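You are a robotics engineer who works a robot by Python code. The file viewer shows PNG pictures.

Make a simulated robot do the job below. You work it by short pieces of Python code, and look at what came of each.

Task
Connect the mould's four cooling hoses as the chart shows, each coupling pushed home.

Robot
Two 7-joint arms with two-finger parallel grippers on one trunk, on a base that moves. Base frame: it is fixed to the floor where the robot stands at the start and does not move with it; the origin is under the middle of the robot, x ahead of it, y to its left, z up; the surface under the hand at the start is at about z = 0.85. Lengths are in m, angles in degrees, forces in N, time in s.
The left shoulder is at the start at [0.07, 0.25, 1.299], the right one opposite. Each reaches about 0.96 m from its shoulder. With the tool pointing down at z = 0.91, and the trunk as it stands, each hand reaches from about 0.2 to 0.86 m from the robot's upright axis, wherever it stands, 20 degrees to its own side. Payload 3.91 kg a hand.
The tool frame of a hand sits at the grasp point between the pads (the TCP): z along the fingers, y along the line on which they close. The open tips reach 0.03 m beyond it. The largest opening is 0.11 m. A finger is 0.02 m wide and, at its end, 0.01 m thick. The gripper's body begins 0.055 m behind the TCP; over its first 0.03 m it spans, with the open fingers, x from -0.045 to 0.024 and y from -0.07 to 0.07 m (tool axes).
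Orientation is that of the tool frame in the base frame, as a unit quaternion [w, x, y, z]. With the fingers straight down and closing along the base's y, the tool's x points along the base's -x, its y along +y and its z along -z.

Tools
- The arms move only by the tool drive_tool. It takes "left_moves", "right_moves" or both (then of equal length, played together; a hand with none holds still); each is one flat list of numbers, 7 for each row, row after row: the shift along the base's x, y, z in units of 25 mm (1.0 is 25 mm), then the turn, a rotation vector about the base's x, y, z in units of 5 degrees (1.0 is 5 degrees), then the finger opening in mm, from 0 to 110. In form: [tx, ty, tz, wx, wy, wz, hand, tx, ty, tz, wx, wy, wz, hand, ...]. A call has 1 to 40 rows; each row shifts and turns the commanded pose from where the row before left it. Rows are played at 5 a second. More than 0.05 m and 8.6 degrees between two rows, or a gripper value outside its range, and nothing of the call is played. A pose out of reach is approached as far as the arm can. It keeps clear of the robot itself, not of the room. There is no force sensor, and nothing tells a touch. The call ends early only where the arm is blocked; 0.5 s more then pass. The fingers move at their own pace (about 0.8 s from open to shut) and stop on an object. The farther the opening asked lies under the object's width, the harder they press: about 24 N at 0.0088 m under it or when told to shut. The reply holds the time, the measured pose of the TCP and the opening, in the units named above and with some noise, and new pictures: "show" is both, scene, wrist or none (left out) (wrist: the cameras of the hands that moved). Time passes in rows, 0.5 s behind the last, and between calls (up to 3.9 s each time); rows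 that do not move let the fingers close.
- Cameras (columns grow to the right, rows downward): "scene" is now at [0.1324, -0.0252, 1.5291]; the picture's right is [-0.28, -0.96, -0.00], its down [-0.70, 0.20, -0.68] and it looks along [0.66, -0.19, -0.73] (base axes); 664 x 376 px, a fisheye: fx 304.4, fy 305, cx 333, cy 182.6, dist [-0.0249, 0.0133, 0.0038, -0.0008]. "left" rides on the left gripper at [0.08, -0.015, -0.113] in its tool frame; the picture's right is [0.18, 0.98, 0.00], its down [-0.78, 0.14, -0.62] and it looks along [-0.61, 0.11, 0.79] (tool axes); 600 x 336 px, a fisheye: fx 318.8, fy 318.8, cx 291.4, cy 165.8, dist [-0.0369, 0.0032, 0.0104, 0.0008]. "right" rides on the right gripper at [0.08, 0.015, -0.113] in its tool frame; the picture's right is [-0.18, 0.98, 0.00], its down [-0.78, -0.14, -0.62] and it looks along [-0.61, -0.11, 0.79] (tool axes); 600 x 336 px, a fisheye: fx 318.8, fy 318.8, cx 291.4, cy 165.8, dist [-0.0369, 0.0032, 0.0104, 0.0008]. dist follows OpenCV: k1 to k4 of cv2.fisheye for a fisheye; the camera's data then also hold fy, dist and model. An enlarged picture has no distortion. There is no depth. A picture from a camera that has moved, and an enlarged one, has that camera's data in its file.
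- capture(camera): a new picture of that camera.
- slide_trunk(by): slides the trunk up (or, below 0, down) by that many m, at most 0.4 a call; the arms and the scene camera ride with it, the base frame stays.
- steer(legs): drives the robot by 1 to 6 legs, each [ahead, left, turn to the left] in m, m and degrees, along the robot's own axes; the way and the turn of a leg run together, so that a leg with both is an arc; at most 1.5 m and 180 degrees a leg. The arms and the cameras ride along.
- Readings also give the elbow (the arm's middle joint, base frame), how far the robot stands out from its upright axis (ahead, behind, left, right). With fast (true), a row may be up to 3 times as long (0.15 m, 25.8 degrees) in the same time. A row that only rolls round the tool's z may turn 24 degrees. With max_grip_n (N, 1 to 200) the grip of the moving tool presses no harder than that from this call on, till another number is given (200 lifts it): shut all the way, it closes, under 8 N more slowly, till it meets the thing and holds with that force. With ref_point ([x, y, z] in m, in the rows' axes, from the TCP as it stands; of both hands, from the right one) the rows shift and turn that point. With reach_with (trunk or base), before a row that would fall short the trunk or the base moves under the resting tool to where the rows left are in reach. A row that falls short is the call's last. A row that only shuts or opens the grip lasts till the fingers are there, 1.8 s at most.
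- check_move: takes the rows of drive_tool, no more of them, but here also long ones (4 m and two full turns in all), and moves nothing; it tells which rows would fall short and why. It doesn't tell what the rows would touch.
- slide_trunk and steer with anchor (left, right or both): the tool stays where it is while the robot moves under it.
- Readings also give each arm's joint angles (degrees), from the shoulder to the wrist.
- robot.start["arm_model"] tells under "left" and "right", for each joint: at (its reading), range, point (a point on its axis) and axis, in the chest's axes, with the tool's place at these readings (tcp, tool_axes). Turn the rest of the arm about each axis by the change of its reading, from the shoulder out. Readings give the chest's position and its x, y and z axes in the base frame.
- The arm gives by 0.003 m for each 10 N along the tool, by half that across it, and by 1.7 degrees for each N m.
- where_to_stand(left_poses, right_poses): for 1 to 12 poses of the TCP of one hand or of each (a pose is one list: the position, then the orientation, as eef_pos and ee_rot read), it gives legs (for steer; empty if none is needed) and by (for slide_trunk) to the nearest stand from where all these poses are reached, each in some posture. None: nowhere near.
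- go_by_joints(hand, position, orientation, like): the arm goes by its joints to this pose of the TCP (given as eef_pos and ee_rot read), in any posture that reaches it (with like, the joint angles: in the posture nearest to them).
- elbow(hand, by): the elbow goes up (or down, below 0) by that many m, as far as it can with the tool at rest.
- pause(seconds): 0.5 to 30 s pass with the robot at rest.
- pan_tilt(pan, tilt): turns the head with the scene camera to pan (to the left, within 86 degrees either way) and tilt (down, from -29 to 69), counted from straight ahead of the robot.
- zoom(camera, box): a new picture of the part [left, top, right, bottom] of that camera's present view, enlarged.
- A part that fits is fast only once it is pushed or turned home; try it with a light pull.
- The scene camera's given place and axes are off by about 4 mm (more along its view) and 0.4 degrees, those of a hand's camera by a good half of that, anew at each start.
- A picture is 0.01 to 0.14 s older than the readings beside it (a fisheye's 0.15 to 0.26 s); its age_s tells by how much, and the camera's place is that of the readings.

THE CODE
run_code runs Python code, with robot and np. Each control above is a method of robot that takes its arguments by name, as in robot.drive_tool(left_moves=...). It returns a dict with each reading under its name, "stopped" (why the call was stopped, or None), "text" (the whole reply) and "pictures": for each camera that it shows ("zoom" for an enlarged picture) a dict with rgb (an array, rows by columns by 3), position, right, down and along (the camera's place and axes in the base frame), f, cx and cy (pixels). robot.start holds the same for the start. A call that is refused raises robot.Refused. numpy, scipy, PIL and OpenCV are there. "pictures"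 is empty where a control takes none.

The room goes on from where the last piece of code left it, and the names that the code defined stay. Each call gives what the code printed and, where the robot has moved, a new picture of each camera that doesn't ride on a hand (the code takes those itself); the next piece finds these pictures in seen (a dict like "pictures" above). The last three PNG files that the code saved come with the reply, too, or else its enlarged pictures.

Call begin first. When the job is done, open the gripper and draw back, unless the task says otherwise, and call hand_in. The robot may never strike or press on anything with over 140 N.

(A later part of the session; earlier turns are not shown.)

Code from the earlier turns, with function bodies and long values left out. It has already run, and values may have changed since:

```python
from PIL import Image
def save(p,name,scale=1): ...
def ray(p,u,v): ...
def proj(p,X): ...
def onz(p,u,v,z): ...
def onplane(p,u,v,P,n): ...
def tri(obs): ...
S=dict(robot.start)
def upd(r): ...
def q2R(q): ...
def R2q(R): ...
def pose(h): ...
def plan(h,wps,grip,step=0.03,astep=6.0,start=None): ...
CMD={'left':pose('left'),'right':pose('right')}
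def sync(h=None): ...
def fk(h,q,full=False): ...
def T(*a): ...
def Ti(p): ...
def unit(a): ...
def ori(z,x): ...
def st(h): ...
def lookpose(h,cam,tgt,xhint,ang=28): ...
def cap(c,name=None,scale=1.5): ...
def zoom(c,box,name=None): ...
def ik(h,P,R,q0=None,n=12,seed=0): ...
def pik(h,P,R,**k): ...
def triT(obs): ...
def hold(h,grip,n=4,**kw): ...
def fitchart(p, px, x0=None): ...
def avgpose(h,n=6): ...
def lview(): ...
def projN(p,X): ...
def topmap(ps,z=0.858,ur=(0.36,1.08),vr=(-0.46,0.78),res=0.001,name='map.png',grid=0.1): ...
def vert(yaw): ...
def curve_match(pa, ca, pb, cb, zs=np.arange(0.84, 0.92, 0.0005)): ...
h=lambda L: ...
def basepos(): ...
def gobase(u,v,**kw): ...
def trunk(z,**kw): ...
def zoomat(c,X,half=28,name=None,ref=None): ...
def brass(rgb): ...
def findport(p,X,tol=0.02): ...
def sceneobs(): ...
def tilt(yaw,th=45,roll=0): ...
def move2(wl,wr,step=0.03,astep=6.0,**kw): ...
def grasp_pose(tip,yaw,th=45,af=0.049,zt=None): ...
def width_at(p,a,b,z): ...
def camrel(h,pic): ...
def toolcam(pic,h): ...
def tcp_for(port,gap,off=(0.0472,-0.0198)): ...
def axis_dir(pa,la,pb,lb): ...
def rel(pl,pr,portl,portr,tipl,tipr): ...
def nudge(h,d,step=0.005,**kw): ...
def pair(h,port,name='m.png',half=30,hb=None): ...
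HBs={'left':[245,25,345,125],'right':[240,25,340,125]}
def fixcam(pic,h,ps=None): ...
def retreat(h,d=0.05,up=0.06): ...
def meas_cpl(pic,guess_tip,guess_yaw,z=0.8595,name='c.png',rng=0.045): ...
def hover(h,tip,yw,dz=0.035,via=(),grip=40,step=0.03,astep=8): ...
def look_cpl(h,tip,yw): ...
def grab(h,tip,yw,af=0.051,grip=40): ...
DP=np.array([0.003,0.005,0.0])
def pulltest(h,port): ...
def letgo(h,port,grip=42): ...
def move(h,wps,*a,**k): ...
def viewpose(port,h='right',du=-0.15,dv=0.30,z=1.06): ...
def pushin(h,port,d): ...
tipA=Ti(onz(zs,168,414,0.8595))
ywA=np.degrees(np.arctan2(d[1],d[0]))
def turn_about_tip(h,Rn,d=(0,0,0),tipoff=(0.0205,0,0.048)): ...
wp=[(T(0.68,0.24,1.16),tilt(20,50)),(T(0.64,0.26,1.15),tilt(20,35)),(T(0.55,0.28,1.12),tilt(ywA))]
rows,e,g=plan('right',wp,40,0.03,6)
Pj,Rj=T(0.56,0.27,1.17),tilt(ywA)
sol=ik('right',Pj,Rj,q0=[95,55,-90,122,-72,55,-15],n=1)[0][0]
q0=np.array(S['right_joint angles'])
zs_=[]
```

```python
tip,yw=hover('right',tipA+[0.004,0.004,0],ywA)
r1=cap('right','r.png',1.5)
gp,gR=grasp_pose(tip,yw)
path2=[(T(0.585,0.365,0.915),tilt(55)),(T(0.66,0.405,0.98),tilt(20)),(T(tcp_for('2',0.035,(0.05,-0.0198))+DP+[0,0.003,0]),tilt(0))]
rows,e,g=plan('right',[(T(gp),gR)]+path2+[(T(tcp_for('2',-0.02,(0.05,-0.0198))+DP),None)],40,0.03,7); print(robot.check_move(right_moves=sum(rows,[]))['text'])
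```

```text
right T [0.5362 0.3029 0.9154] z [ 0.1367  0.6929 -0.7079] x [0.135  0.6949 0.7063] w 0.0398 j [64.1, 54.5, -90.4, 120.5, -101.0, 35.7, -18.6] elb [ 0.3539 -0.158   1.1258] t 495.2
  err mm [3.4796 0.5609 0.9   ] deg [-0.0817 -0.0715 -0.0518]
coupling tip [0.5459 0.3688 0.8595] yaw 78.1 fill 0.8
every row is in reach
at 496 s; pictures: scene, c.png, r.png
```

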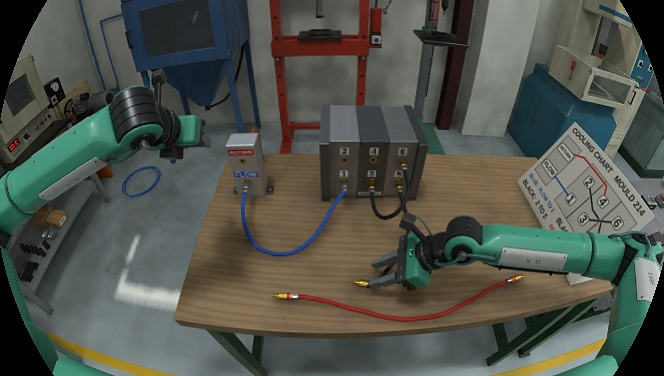

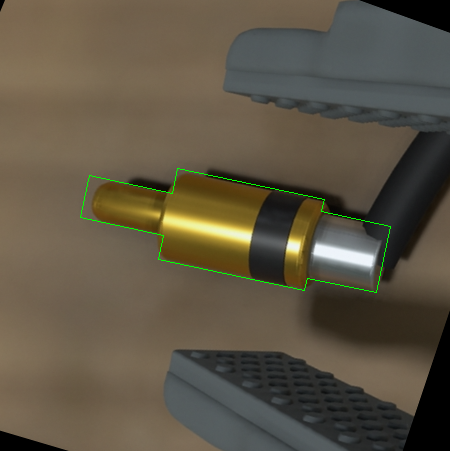

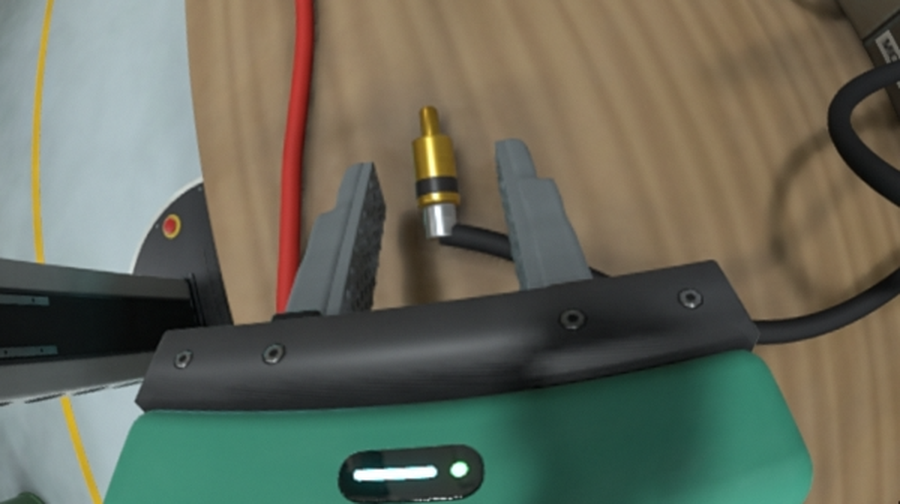

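```python
g0=grab('right',tip,yw,af=0.052)
move('right',[(CMD['right'][0]+[0,0,0.015],None)]+path2,step=0.015,astep=5)
upd(robot.pause(seconds=0.5)); g1=zoom('right',HBs['right'])
Image.fromarray(np.hstack([g0['rgb'],g1['rgb']])).save('g.png')
P,R=viewpose('2','left',du=-0.16,dv=0.29,z=1.14); print(Ti(P))
move('left',[(T(0.68,0.64,1.14),tilt(-45,55)),(P,R)],grip=110,step=0.03,astep=7)
move('right',[(T(tcp_for('2',0.011,(0.05,-0.0198))+DP+[0,0,0.002]),None)],step=0.005)
A,B=pair('right','2',half=34)
```

```text
coupling tip [0.5445 0.3708 0.8595] yaw 77.8 fill 0.79
residual mm [-1.3583 -2.1024  0.4   ]
right T [0.5323 0.3178 0.8797] z [ 0.1442  0.6906 -0.7087] x [0.1491 0.6928 0.7055] w 0.0165 j [60.4, 51.7, -91.1, 117.9, -107.1, 33.6, -15.3] elb [ 0.3588 -0.1433  1.1048] t 500.0
right T [0.7357 0.3841 1.0086] z [ 0.7068 -0.0007 -0.7074] x [0.7074 0.0054 0.7068] w 0.0166 j [64.6, 20.0, -72.5, 100.2, -155.5, 87.1, 70.2] elb [0.4784 0.0372 1.0798] t 505.6
  err mm [ 0.7205  1.0848 -0.7   ] deg [-0.2499  0.0249  0.19  ]
[0.6965 0.5669 1.0494]
left T [0.6963 0.5664 1.0484] z [ 0.4171 -0.905  -0.0838] x [-0.0738 -0.1256  0.9893] w 0.1098 j [40.7, 50.9, -49.5, 101.9, -47.1, 27.5, -78.3] elb [0.3151 0.9552 1.0474] t 509.7
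  err mm [-0.2508 -0.5401 -0.9962] deg [-0.1545  0.0883  0.0401]
right T [0.7586 0.3808 1.0102] z [ 0.7058  0.0065 -0.7084] x [0.7084 0.0024 0.7058] w 0.0166 j [65.1, 19.4, -71.9, 96.1, -154.7, 84.1, 68.4] elb [0.4837 0.0411 1.0861] t 511.0
  err mm [-0.3786  0.7984 -1.1   ] deg [0.1653 0.1075 0.3621]
at 512 s; pictures: scene, c.png, g.png, m.png
```

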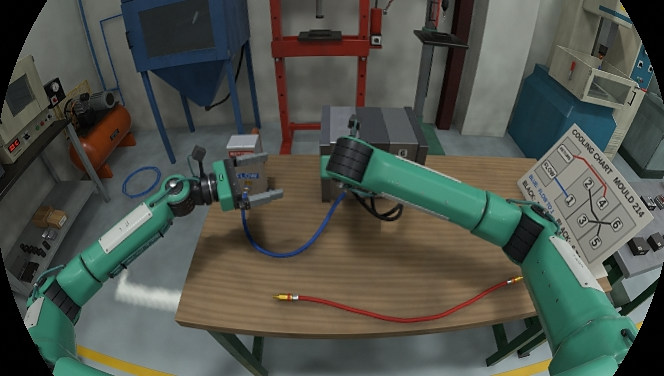

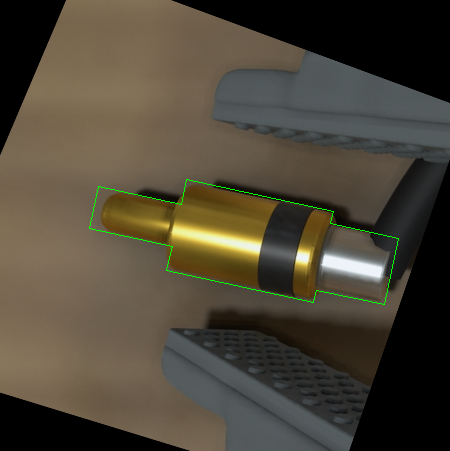

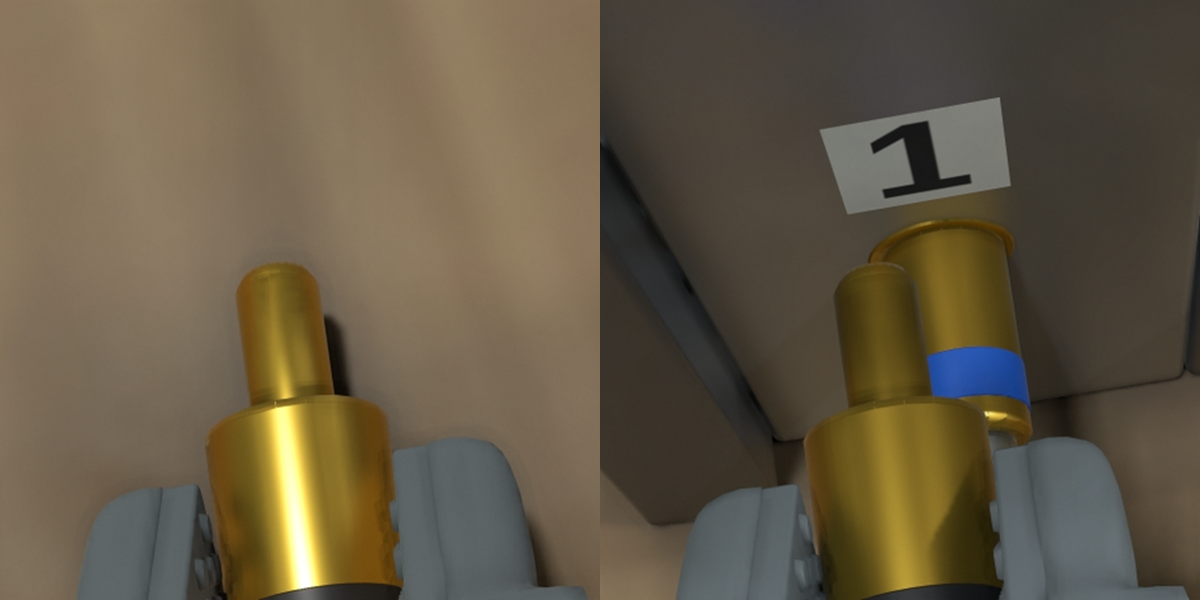

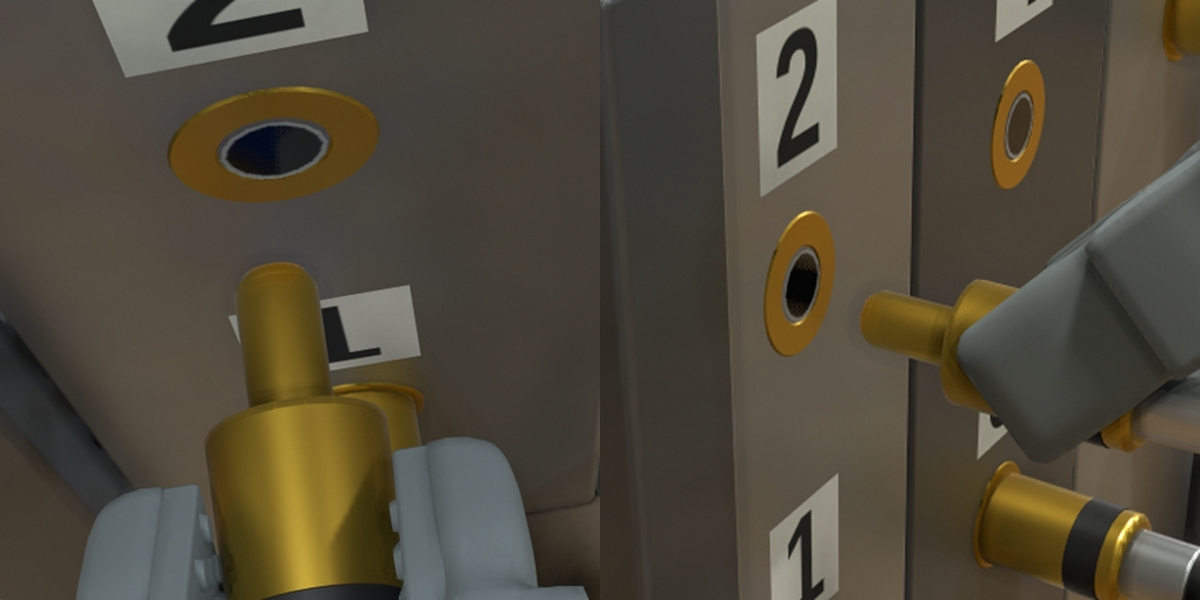

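```python
d=rel(A,B,(274,147),(200,283),(276,275),(268,316))
print(axis_dir(A,[(277,300),(303,560)],B,[(268,316),(598,421)]))
nudge('right',[d[0]*1000-3,d[1]*1000*0.8,d[2]*1000*0.9],step=0.002)
A,B=pair('right','2',half=34)
```

```text
port [0.8217 0.3793 0.9905] 0.8 tip [0.8093 0.3807 0.9889] 0.6 port-tip mm [12.4161 -1.4404  1.5408]
(array([ 0.9992, -0.0233,  0.0333]), 'yaw', np.float64(-1.33), 'pitch up', np.float64(1.91))
right T [0.7675 0.3806 1.0117] z [ 0.7033  0.0032 -0.7108] x [0.7108 0.0017 0.7034] w 0.0166 j [65.7, 19.0, -71.6, 94.3, -154.1, 83.4, 67.4] elb [0.4837 0.0445 1.0869] t 513.1
  err mm [-0.9337  1.7245 -0.9867] deg [0.0632 0.3033 0.1982]
at 514 s; pictures: scene, m.png
```

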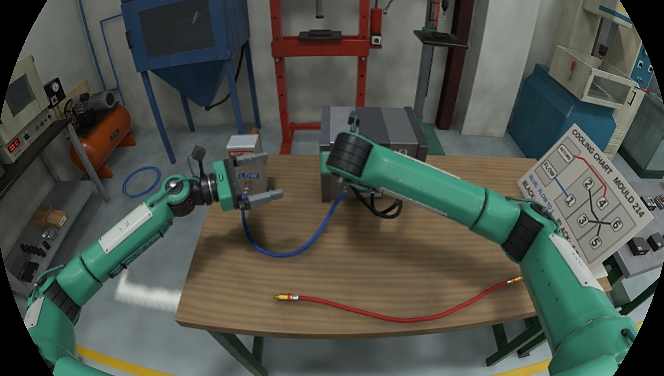

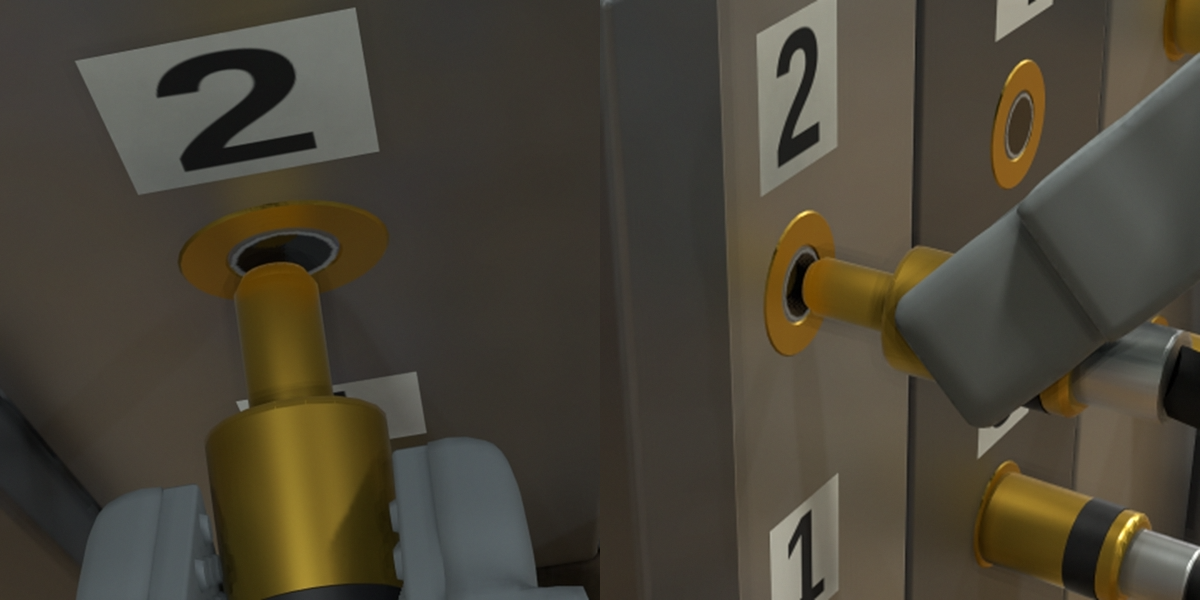

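```python
d=rel(A,B,(284,253),(200,283),(276,275),(209,283))
pushin('right','2',d*[1,0.9,0.8])
```

```text
port [0.821  0.3796 0.9907] 2.2 tip [0.8187 0.3806 0.9915] 2.5 port-tip mm [ 2.3192 -1.0175 -0.8692]
right T [0.7755 0.379  1.0114] z [ 0.7028  0.0067 -0.7114] x [0.7114 0.0049 0.7028] w 0.0166 j [65.8, 18.9, -71.4, 92.9, -153.7, 82.2, 66.6] elb [0.4885 0.0446 1.0864] t 515.4
  err mm [-1.7484  1.0851 -0.5914] deg [0.0725 0.3497 0.4694]
right T [0.7879 0.3794 1.013 ] z [ 0.6936  0.0066 -0.7203] x [0.7203 0.0058 0.6937] w 0.0166 j [66.4, 18.0, -71.1, 90.0, -152.7, 81.1, 65.1] elb [0.4883 0.053  1.0892] t 518.4
  err mm [-5.3475  1.4591  1.0086] deg [0.0353 1.0798 0.5027]
at 519 s; pictures: scene, m1.png, m2.png
```

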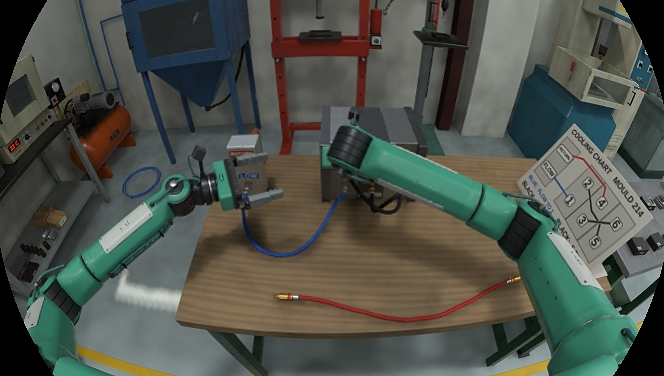

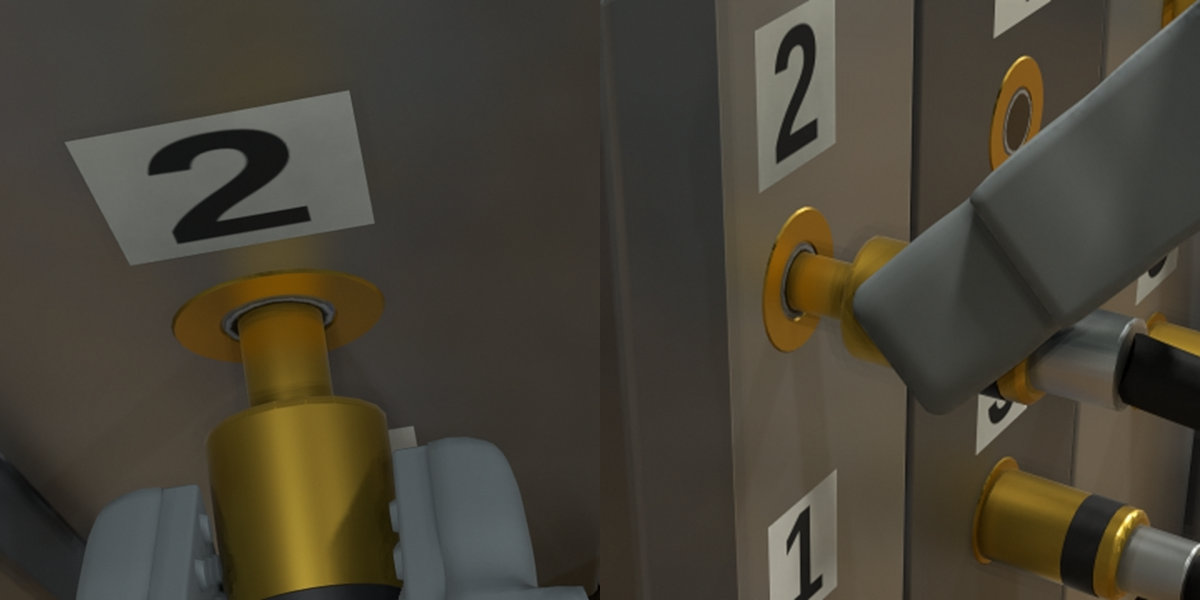

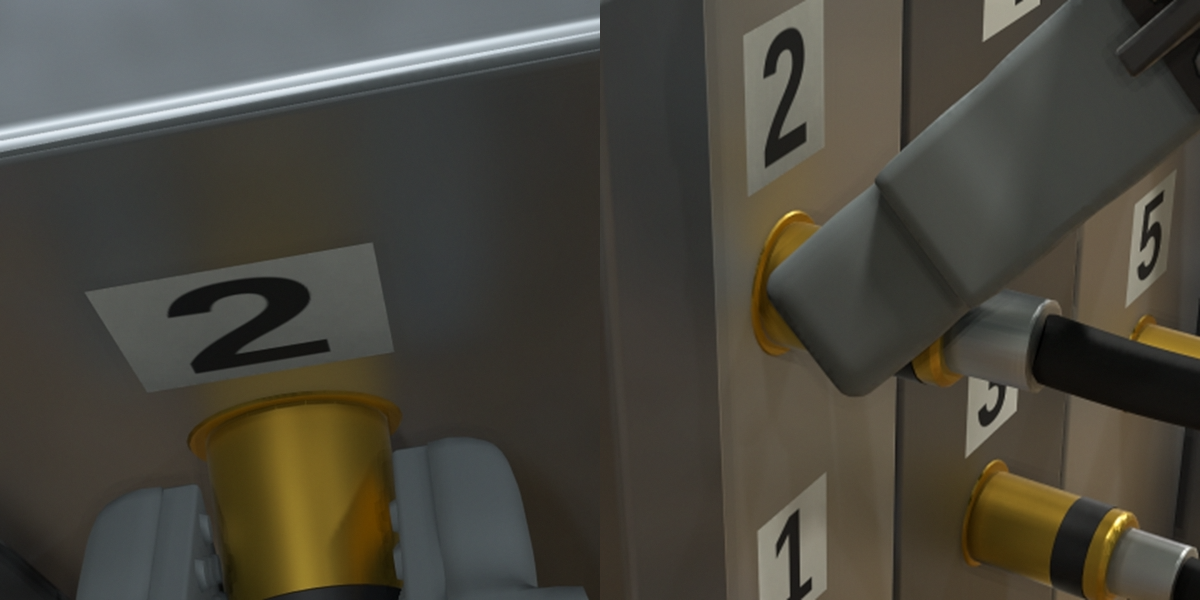

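```python
pulltest('right','2'); letgo('right','2')
move('right',[(T(0.66,0.10,1.2),None)],step=0.035,quiet=True)
upd(robot.pause(seconds=0.5))
l1=cap('left','l.png',1.5)
zs=zoom('scene',[210,110,430,330],'z1.png'); zr=zoom('scene',[440,220,560,340])
```

```text
right T [0.7875 0.3795 1.0114] z [ 0.7066  0.0112 -0.7075] x [0.7075 0.0026 0.7067] w 0.0166 j [66.1, 18.5, -71.2, 91.4, -153.9, 81.0, 65.9] elb [0.4839 0.0468 1.0891] t 520.1
  err mm [ 4.1463  1.5291 -0.5914] deg [0.3506 0.0365 0.5604]
right T [0.7882 0.3779 1.0128] z [ 0.7032  0.0025 -0.7109] x [ 0.7109 -0.0001  0.7032] w 0.0418 j [66.2, 18.3, -71.1, 90.7, -153.6, 81.3, 65.8] elb [0.4813 0.05   1.0922] t 522.5
right T [0.7525 0.3794 1.1065] z [ 0.7032  0.0025 -0.7109] x [ 0.7109 -0.0001  0.7032] w 0.0418 j [72.0, 18.7, -66.8, 99.1, -147.8, 92.7, 65.7] elb [0.4961 0.0463 1.1308] t 524.5
  err mm [ 0.44    1.5101 -0.8467] deg [0.1063 0.3118 0.0943]
at 528 s; pictures: scene, z0.png, l.png, z1.png
```

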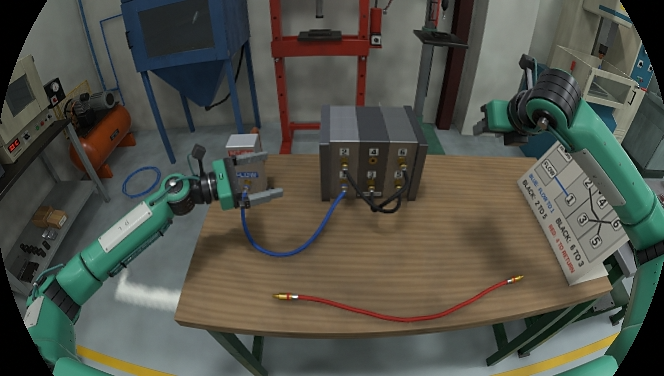

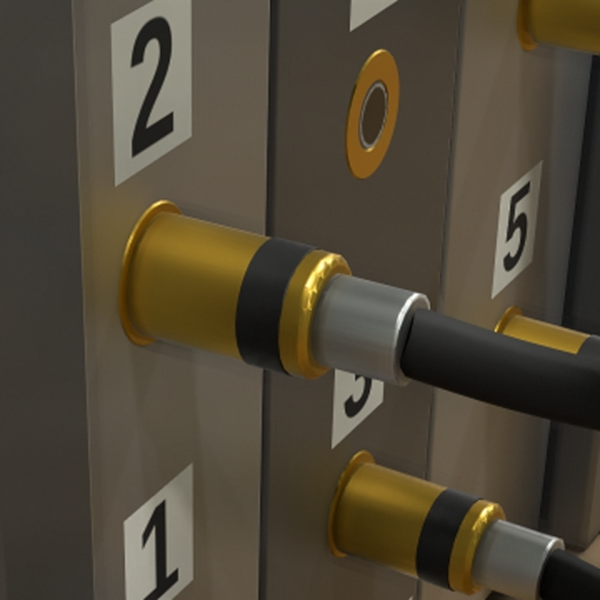

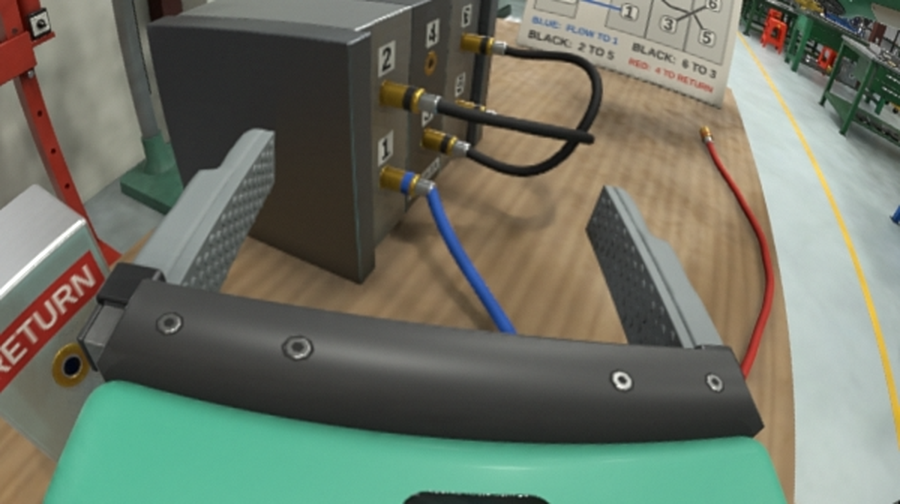

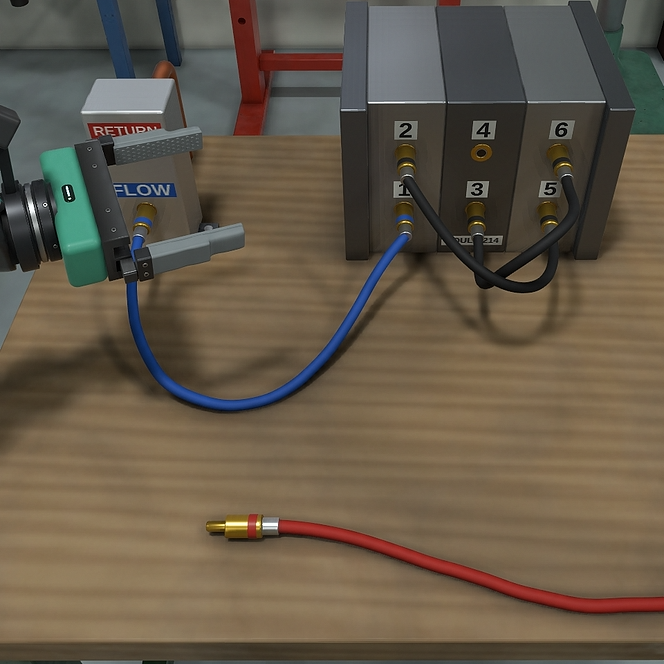

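```python
tipR=Ti(onz(zs,206,526,0.8595)); rearR=Ti(onz(zs,279,526,0.8595)); d=tipR-rearR; ywR=np.degrees(np.arctan2(d[1],d[0])); print(tipR,ywR)
r=upd(robot.pan_tilt(pan=75,tilt=30)); save(r['pictures']['scene'],'s2.png',1.5); sl=r['pictures']['scene']
upd(robot.pan_tilt(pan=0,tilt=42))
```

```text
[0.5019 0.5411 0.8595] 89.79888989321037
at 532 s; pictures: scene, s2.png
```

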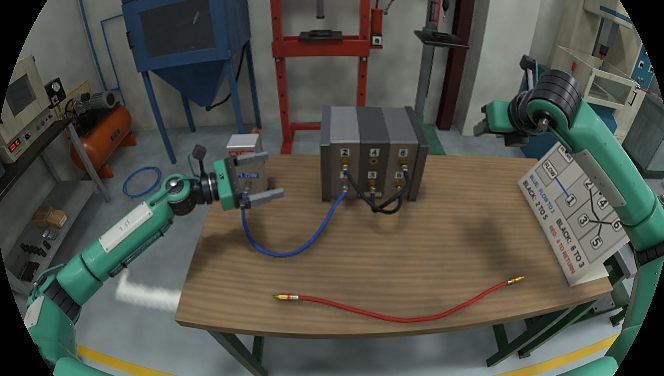

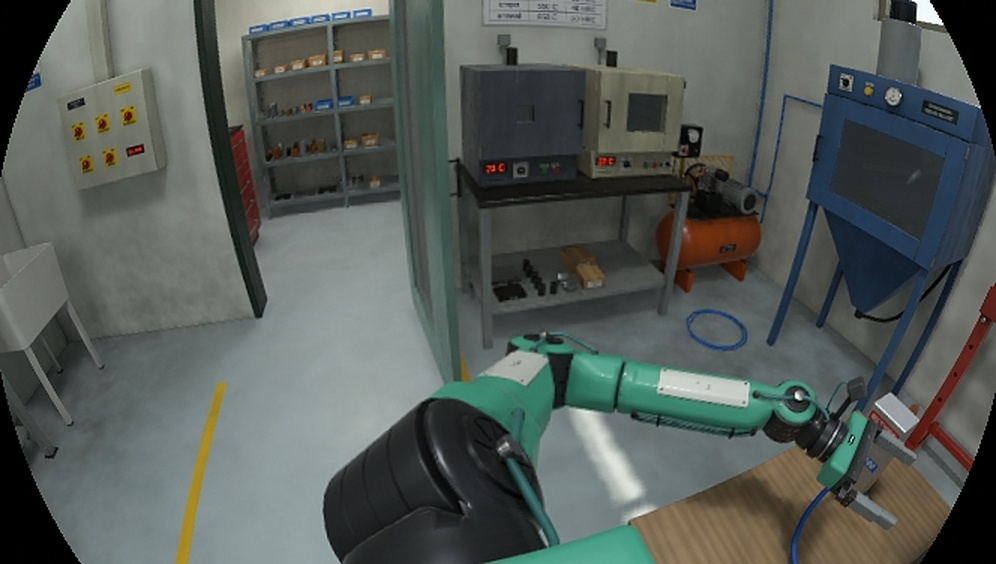

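```python
print('door foot',Ti(onz(sl,455/1.5,390/1.5,0)))
gobase(0.06,0.60); st('left'); st('right')
P,R=viewpose('R','left',du=-0.16,dv=0.29,z=1.14)
move('left',[(P,R)],step=0.03,quiet=True)
tip,yw=hover('right',tipR+[0.004,0.005,0],ywR,via=[(T(0.52,0.42,1.13),tilt(ywR))],astep=7)
```

```text
door foot [ 0.333   2.0108 -0.    ]
base (array([0.0564, 0.6088]), 0.3000000000000007) [0.707, 0.29, 0.638, 0.672]
left T [0.6929 0.7688 1.0488] z [ 0.4242 -0.9019 -0.0813] x [-0.0723 -0.1233  0.9897] w 0.1098 j [41.1, 50.9, -49.6, 101.8, -47.2, 27.5, -77.9] elb [0.3083 1.1574 1.0469] t 534.9
right T [0.6583 0.3024 1.2   ] z [ 0.7022  0.0103 -0.7119] x [0.7119 0.0034 0.7023] w 0.0418 j [70.1, 59.7, -48.9, 122.5, -123.3, 89.0, 51.7] elb [0.3402 0.0203 1.1778] t 534.9
right T [0.5069 0.4823 0.9139] z [ 0.004   0.7086 -0.7056] x [0.0016 0.7056 0.7086] w 0.0396 j [37.7, 54.3, -59.0, 120.7, -94.3, 54.5, -40.2] elb [0.2929 0.0424 1.0494] t 541.4
  err mm [ 1.2448  0.164  -0.6   ] deg [ 0.1246 -0.0934 -0.0261]
coupling tip [0.5049 0.5499 0.8595] yaw 89.7 fill 0.81
at 542 s; pictures: scene, c.png
```

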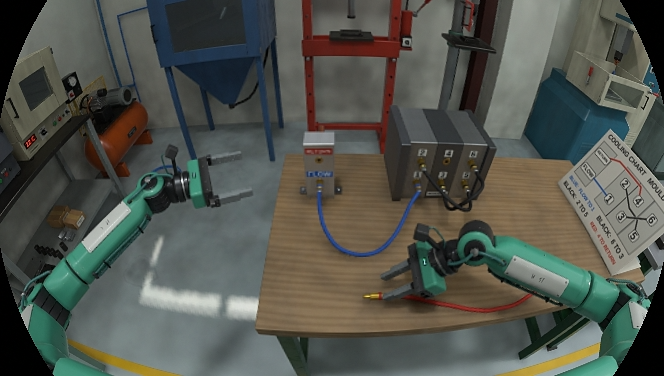

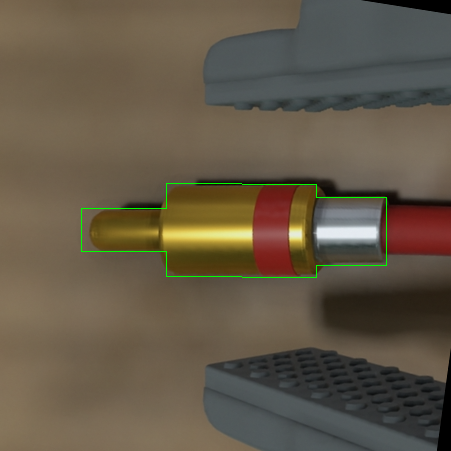

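```python
g0=grab('right',tip,yw,af=0.052)
pathR=[(T(0.52,0.51,0.95),None),(T(0.61,0.60,1.0),tilt(55)),(T(0.69,0.65,1.015),tilt(15)),(T(tcp_for('R',0.035,(0.05,-0.0198))+DP+[0,0,0.002]),tilt(0))]
move('right',[(CMD['right'][0]+[0,0,0.015],None)]+pathR,step=0.015,astep=5)
upd(robot.pause(seconds=0.5)); g1=zoom('right',HBs['right'])
Image.fromarray(np.hstack([g0['rgb'],g1['rgb']])).save('g.png')
move('right',[(T(tcp_for('R',0.011,(0.05,-0.0198))+DP+[0,0,0.002]),None)],step=0.005)
A,B=pair('right','R',half=34)
```

```text
coupling tip [0.5053 0.5493 0.8595] yaw 89.6 fill 0.81
residual mm [-2.1423  0.0534  1.6   ]
right T [0.505  0.4969 0.8779] z [ 0.0029  0.7076 -0.7067] x [0.0021 0.7066 0.7076] w 0.0166 j [35.4, 51.3, -61.1, 118.0, -98.1, 52.3, -40.8] elb [0.2933 0.0539 1.0264] t 546.3
right T [0.7354 0.6482 1.0083] z [ 0.7118 -0.0025 -0.7023] x [0.7023 0.0032 0.7118] w 0.0166 j [62.6, 10.7, -70.0, 93.6, -160.5, 89.8, 69.0] elb [0.4859 0.3036 1.059 ] t 552.7
  err mm [ 0.4345 -0.3218 -2.7   ] deg [-0.2318 -0.3847  0.0276]
right T [0.7603 0.6475 1.0098] z [ 0.7118 -0.0025 -0.7023] x [0.7023 0.0032 0.7118] w 0.0166 j [69.8, 11.5, -77.7, 89.0, -153.8, 84.2, 73.7] elb [0.5034 0.2964 1.1067] t 554.6
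  err mm [ 1.2717 -0.966  -1.2   ] deg [-0.2318 -0.3847  0.0276]
at 555 s; pictures: scene, c.png, g.png, m.png
```

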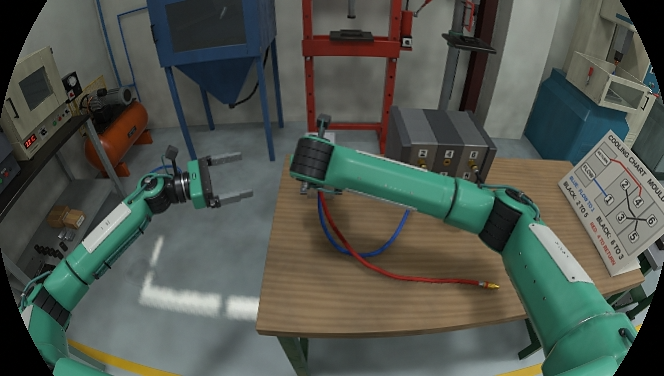

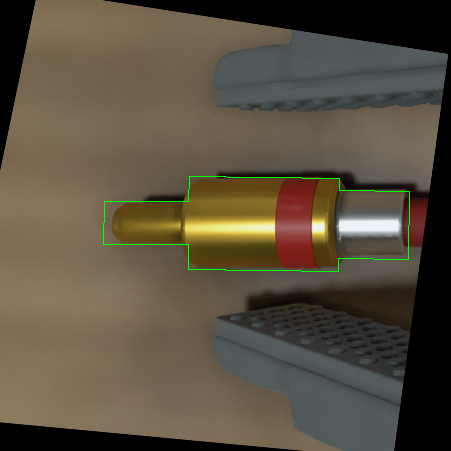

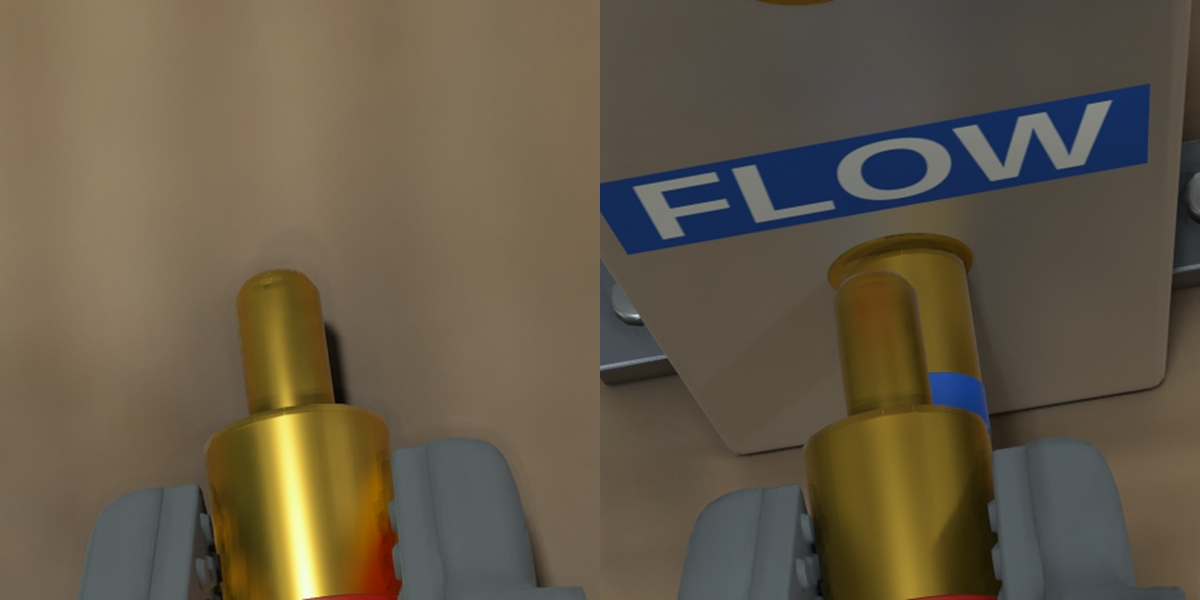

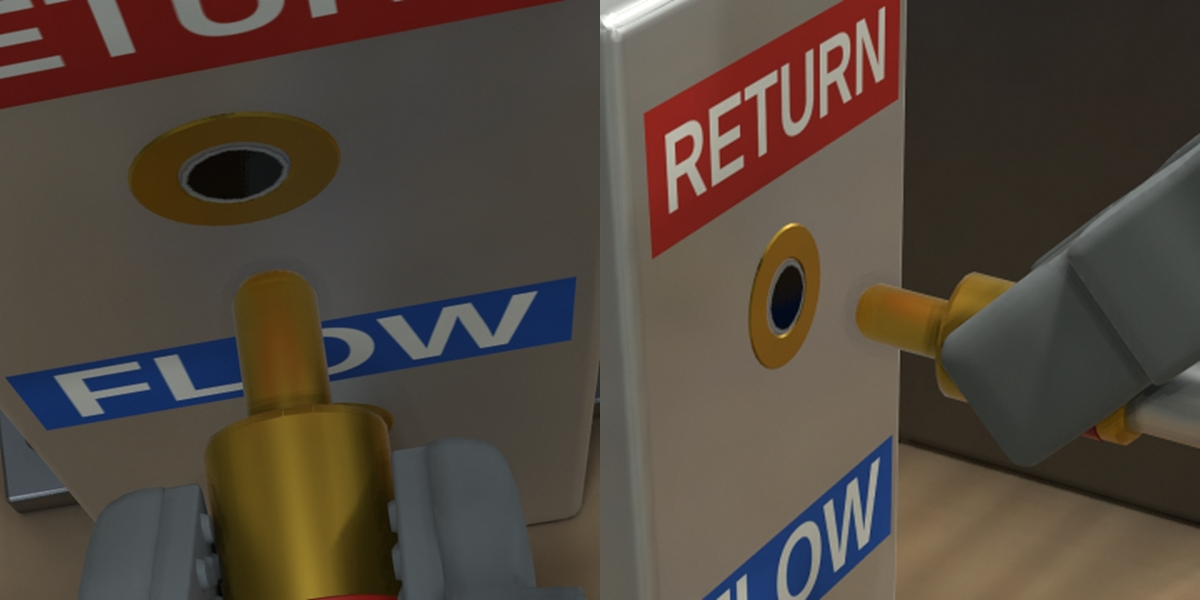

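```python
d=rel(A,B,(235,171),(186,296),(275,282),(263,309))
print(axis_dir(A,[(276,305),(302,560)],B,[(263,309),(598,418)]))
nudge('right',[d[0]*1000-3,d[1]*1000*0.8,d[2]*1000*0.9],step=0.002)
A,B=pair('right','R',half=34)
```

```text
port [0.8216 0.6488 0.9911] 0.8 tip [0.8097 0.6463 0.9911] 0.7 port-tip mm [11.9331  2.4306  0.0423]
(array([ 0.9988, -0.0338,  0.0361]), 'yaw', np.float64(-1.94), 'pitch up', np.float64(2.07))
right T [0.7694 0.6476 1.0097] z [ 0.7099 -0.0035 -0.7043] x [0.7043 0.0019 0.7099] w 0.0166 j [72.7, 11.4, -80.9, 87.3, -151.1, 82.2, 75.6] elb [0.5099 0.3009 1.1232] t 557.2
  err mm [ 1.4927 -2.7989 -1.3381] deg [-0.2178 -0.2291 -0.0641]
at 558 s; pictures: scene, m.png
```

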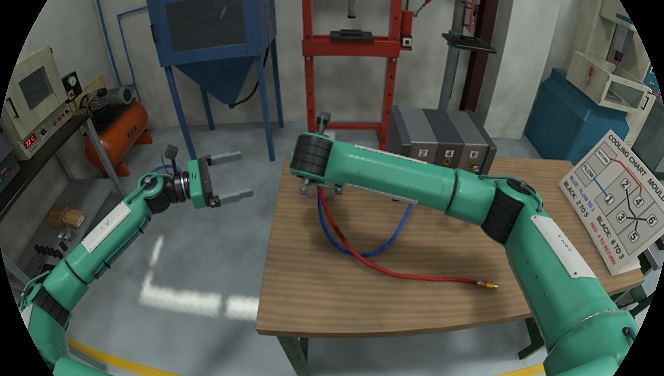

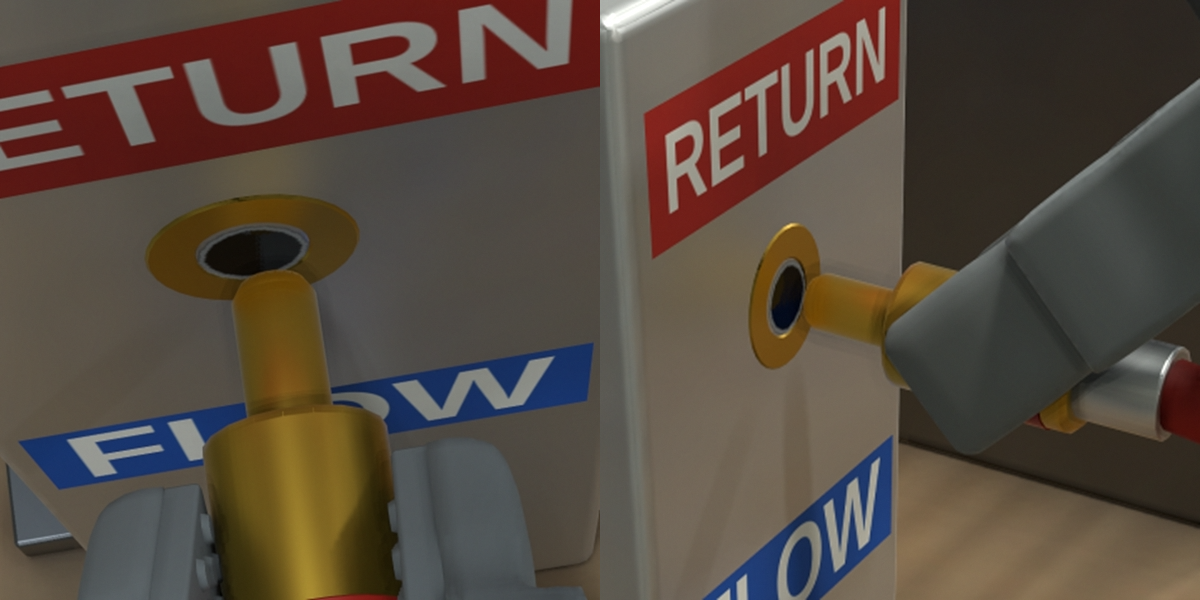

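```python
d=rel(A,B,(253,249),(186,296),(274,282),(210,299))
nudge('right',[1,d[1]*1000*0.6,d[2]*1000*0.5],step=0.002)
A,B=pair('right','R',half=34)
```

```text
port [0.8228 0.6485 0.9907] 1.1 tip [0.8193 0.647  0.9904] 1.3 port-tip mm [3.4325 1.5472 0.2802]
right T [0.7719 0.6497 1.0096] z [ 0.7087 -0.0038 -0.7055] x [0.7056 0.0021 0.7086] w 0.0166 j [72.8, 11.2, -80.9, 86.7, -151.1, 82.0, 75.4] elb [0.5066 0.2987 1.124 ] t 558.4
  err mm [ 3.0123 -1.7094 -1.5782] deg [-0.2385 -0.1254 -0.0727]
at 559 s; pictures: scene, m.png
```

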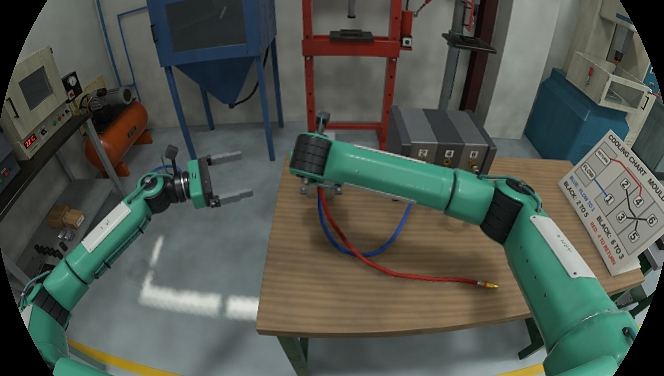

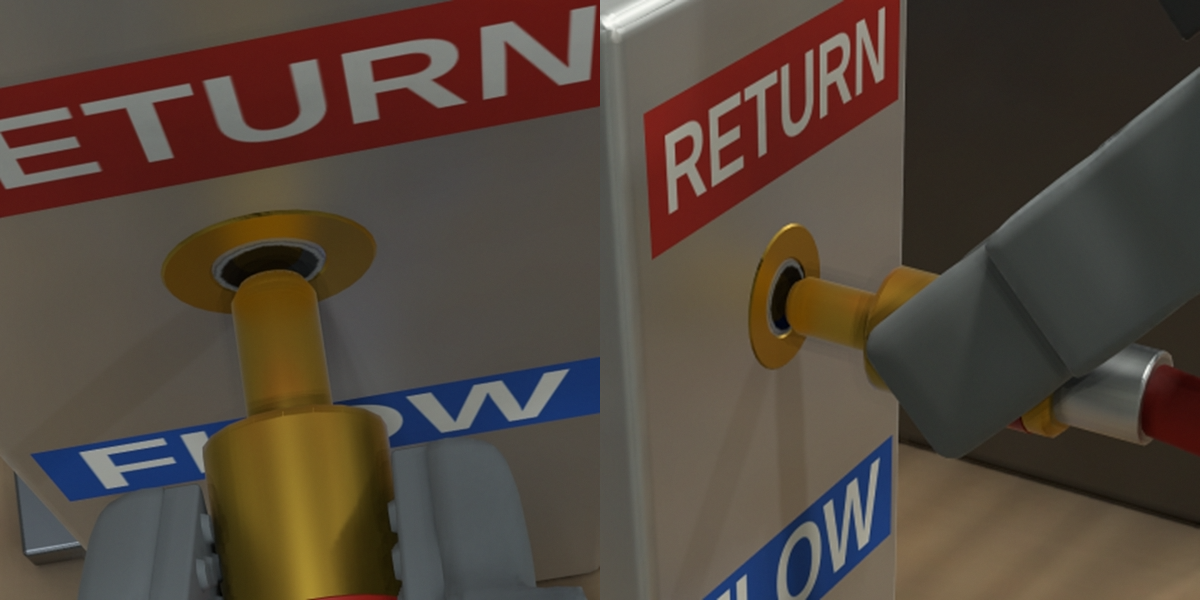

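```python
d=rel(A,B,(269,263),(186,296),(274,282),(193,303))
pushin('right','R',np.array([d[0]+0.001,d[1]*0.3,d[2]*0.5]))
```

```text
port [0.8227 0.6494 0.9913] 0.2 tip [0.8213 0.6493 0.9904] 0.6 port-tip mm [1.348  0.1017 0.9194]
right T [0.7777 0.6499 1.008 ] z [ 0.7071 -0.0183 -0.7069] x [ 0.7069 -0.0051  0.7073] w 0.0166 j [73.0, 10.4, -80.8, 84.9, -150.9, 81.7, 74.9] elb [0.5099 0.3062 1.1253] t 560.7
  err mm [-0.0813 -1.5212 -3.6379] deg [-0.5324 -0.0127 -0.9485]
right T [0.7893 0.6511 1.0099] z [ 0.7005 -0.0117 -0.7135] x [ 0.7136 -0.0007  0.7006] w 0.0166 j [73.3, 9.8, -80.4, 82.1, -149.7, 80.2, 73.1] elb [0.5148 0.307  1.1248] t 563.8
  err mm [-4.471  -0.2839 -1.7379] deg [-0.4499  0.5251 -0.5011]
at 564 s; pictures: scene, m1.png, m2.png
```

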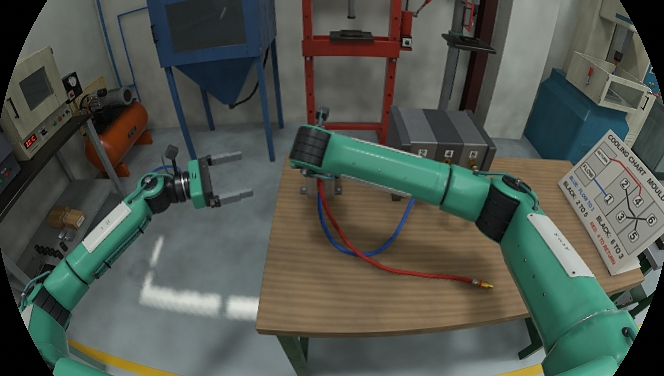

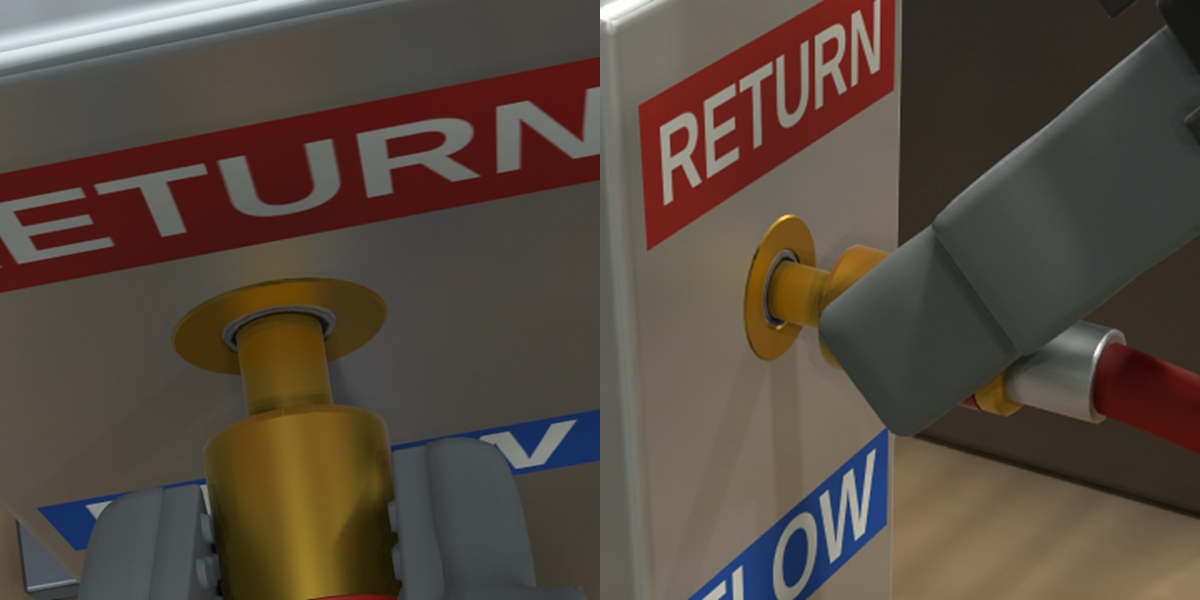

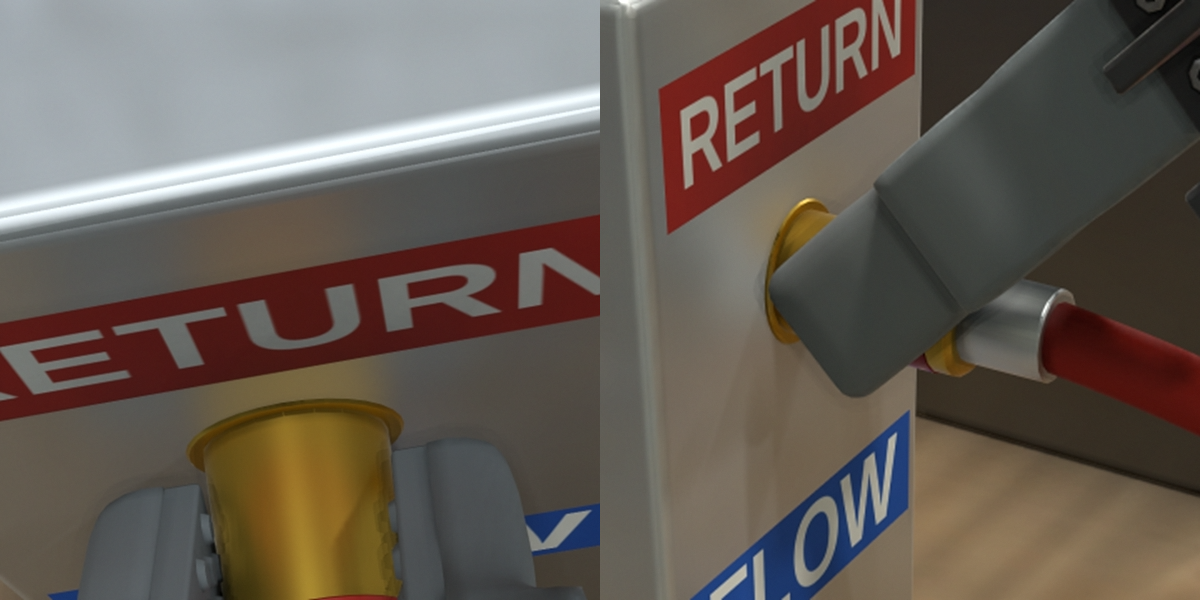

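```python
pulltest('right','R'); letgo('right','R')
move('right',[(T(0.66,0.36,1.2),None)],step=0.035,quiet=True)
P,R=lookpose('left',(0.79,0.93,1.06),(0.81,0.6485,0.95),(0,-0.3,1),ang=20); print(Ti(P))
move('left',[(P,R)],step=0.03)
upd(robot.pause(seconds=0.6))
a=zoomat('left',(0.805,0.6485,0.915),28); b=zoomat('left',(0.805,0.6485,0.99),28)
Image.fromarray(np.hstack([a['rgb'],b['rgb']])).save('m2.png')
zs=zoom('scene',[400,200,540,340])
```

```text
right T [0.7882 0.6499 1.0094] z [ 0.7116 -0.004  -0.7026] x [ 0.7026 -0.0004  0.7116] w 0.0166 j [73.1, 10.5, -80.5, 83.6, -150.9, 80.0, 74.0] elb [0.5148 0.3057 1.1258] t 565.7
  err mm [ 3.3821 -1.5047 -2.2379] deg [-0.1457 -0.3675 -0.18  ]
right T [0.7889 0.6506 1.009 ] z [ 0.7096 -0.0084 -0.7046] x [0.7046 0.0014 0.7096] w 0.0427 j [73.2, 10.2, -80.5, 82.9, -150.5, 80.0, 73.6] elb [0.5108 0.3055 1.1247] t 568.2
right T [0.7526 0.6504 1.1062] z [ 0.7096 -0.0084 -0.7046] x [0.7046 0.0014 0.7096] w 0.0427 j [79.1, 11.4, -75.7, 91.8, -144.7, 90.8, 73.1] elb [0.5235 0.2956 1.1658] t 570.2
  err mm [-0.8693 -0.9917 -0.7932] deg [-0.3948 -0.2013 -0.2833]
[0.7837 0.8182 0.9772]
left T [0.7857 0.8179 0.9775] z [ 0.0625 -0.9978 -0.0232] x [-0.022  -0.0246  0.9995] w 0.1098 j [50.7, 32.1, -46.5, 53.9, -37.5, 76.1, -96.3] elb [0.4032 1.0574 1.0266] t 574.5
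  err mm [ 2.0419 -0.2796  0.3116] deg [ 0.0452 -0.2534 -0.0878]
at 575 s; pictures: scene, m1.png, z0.png, m2.png
```

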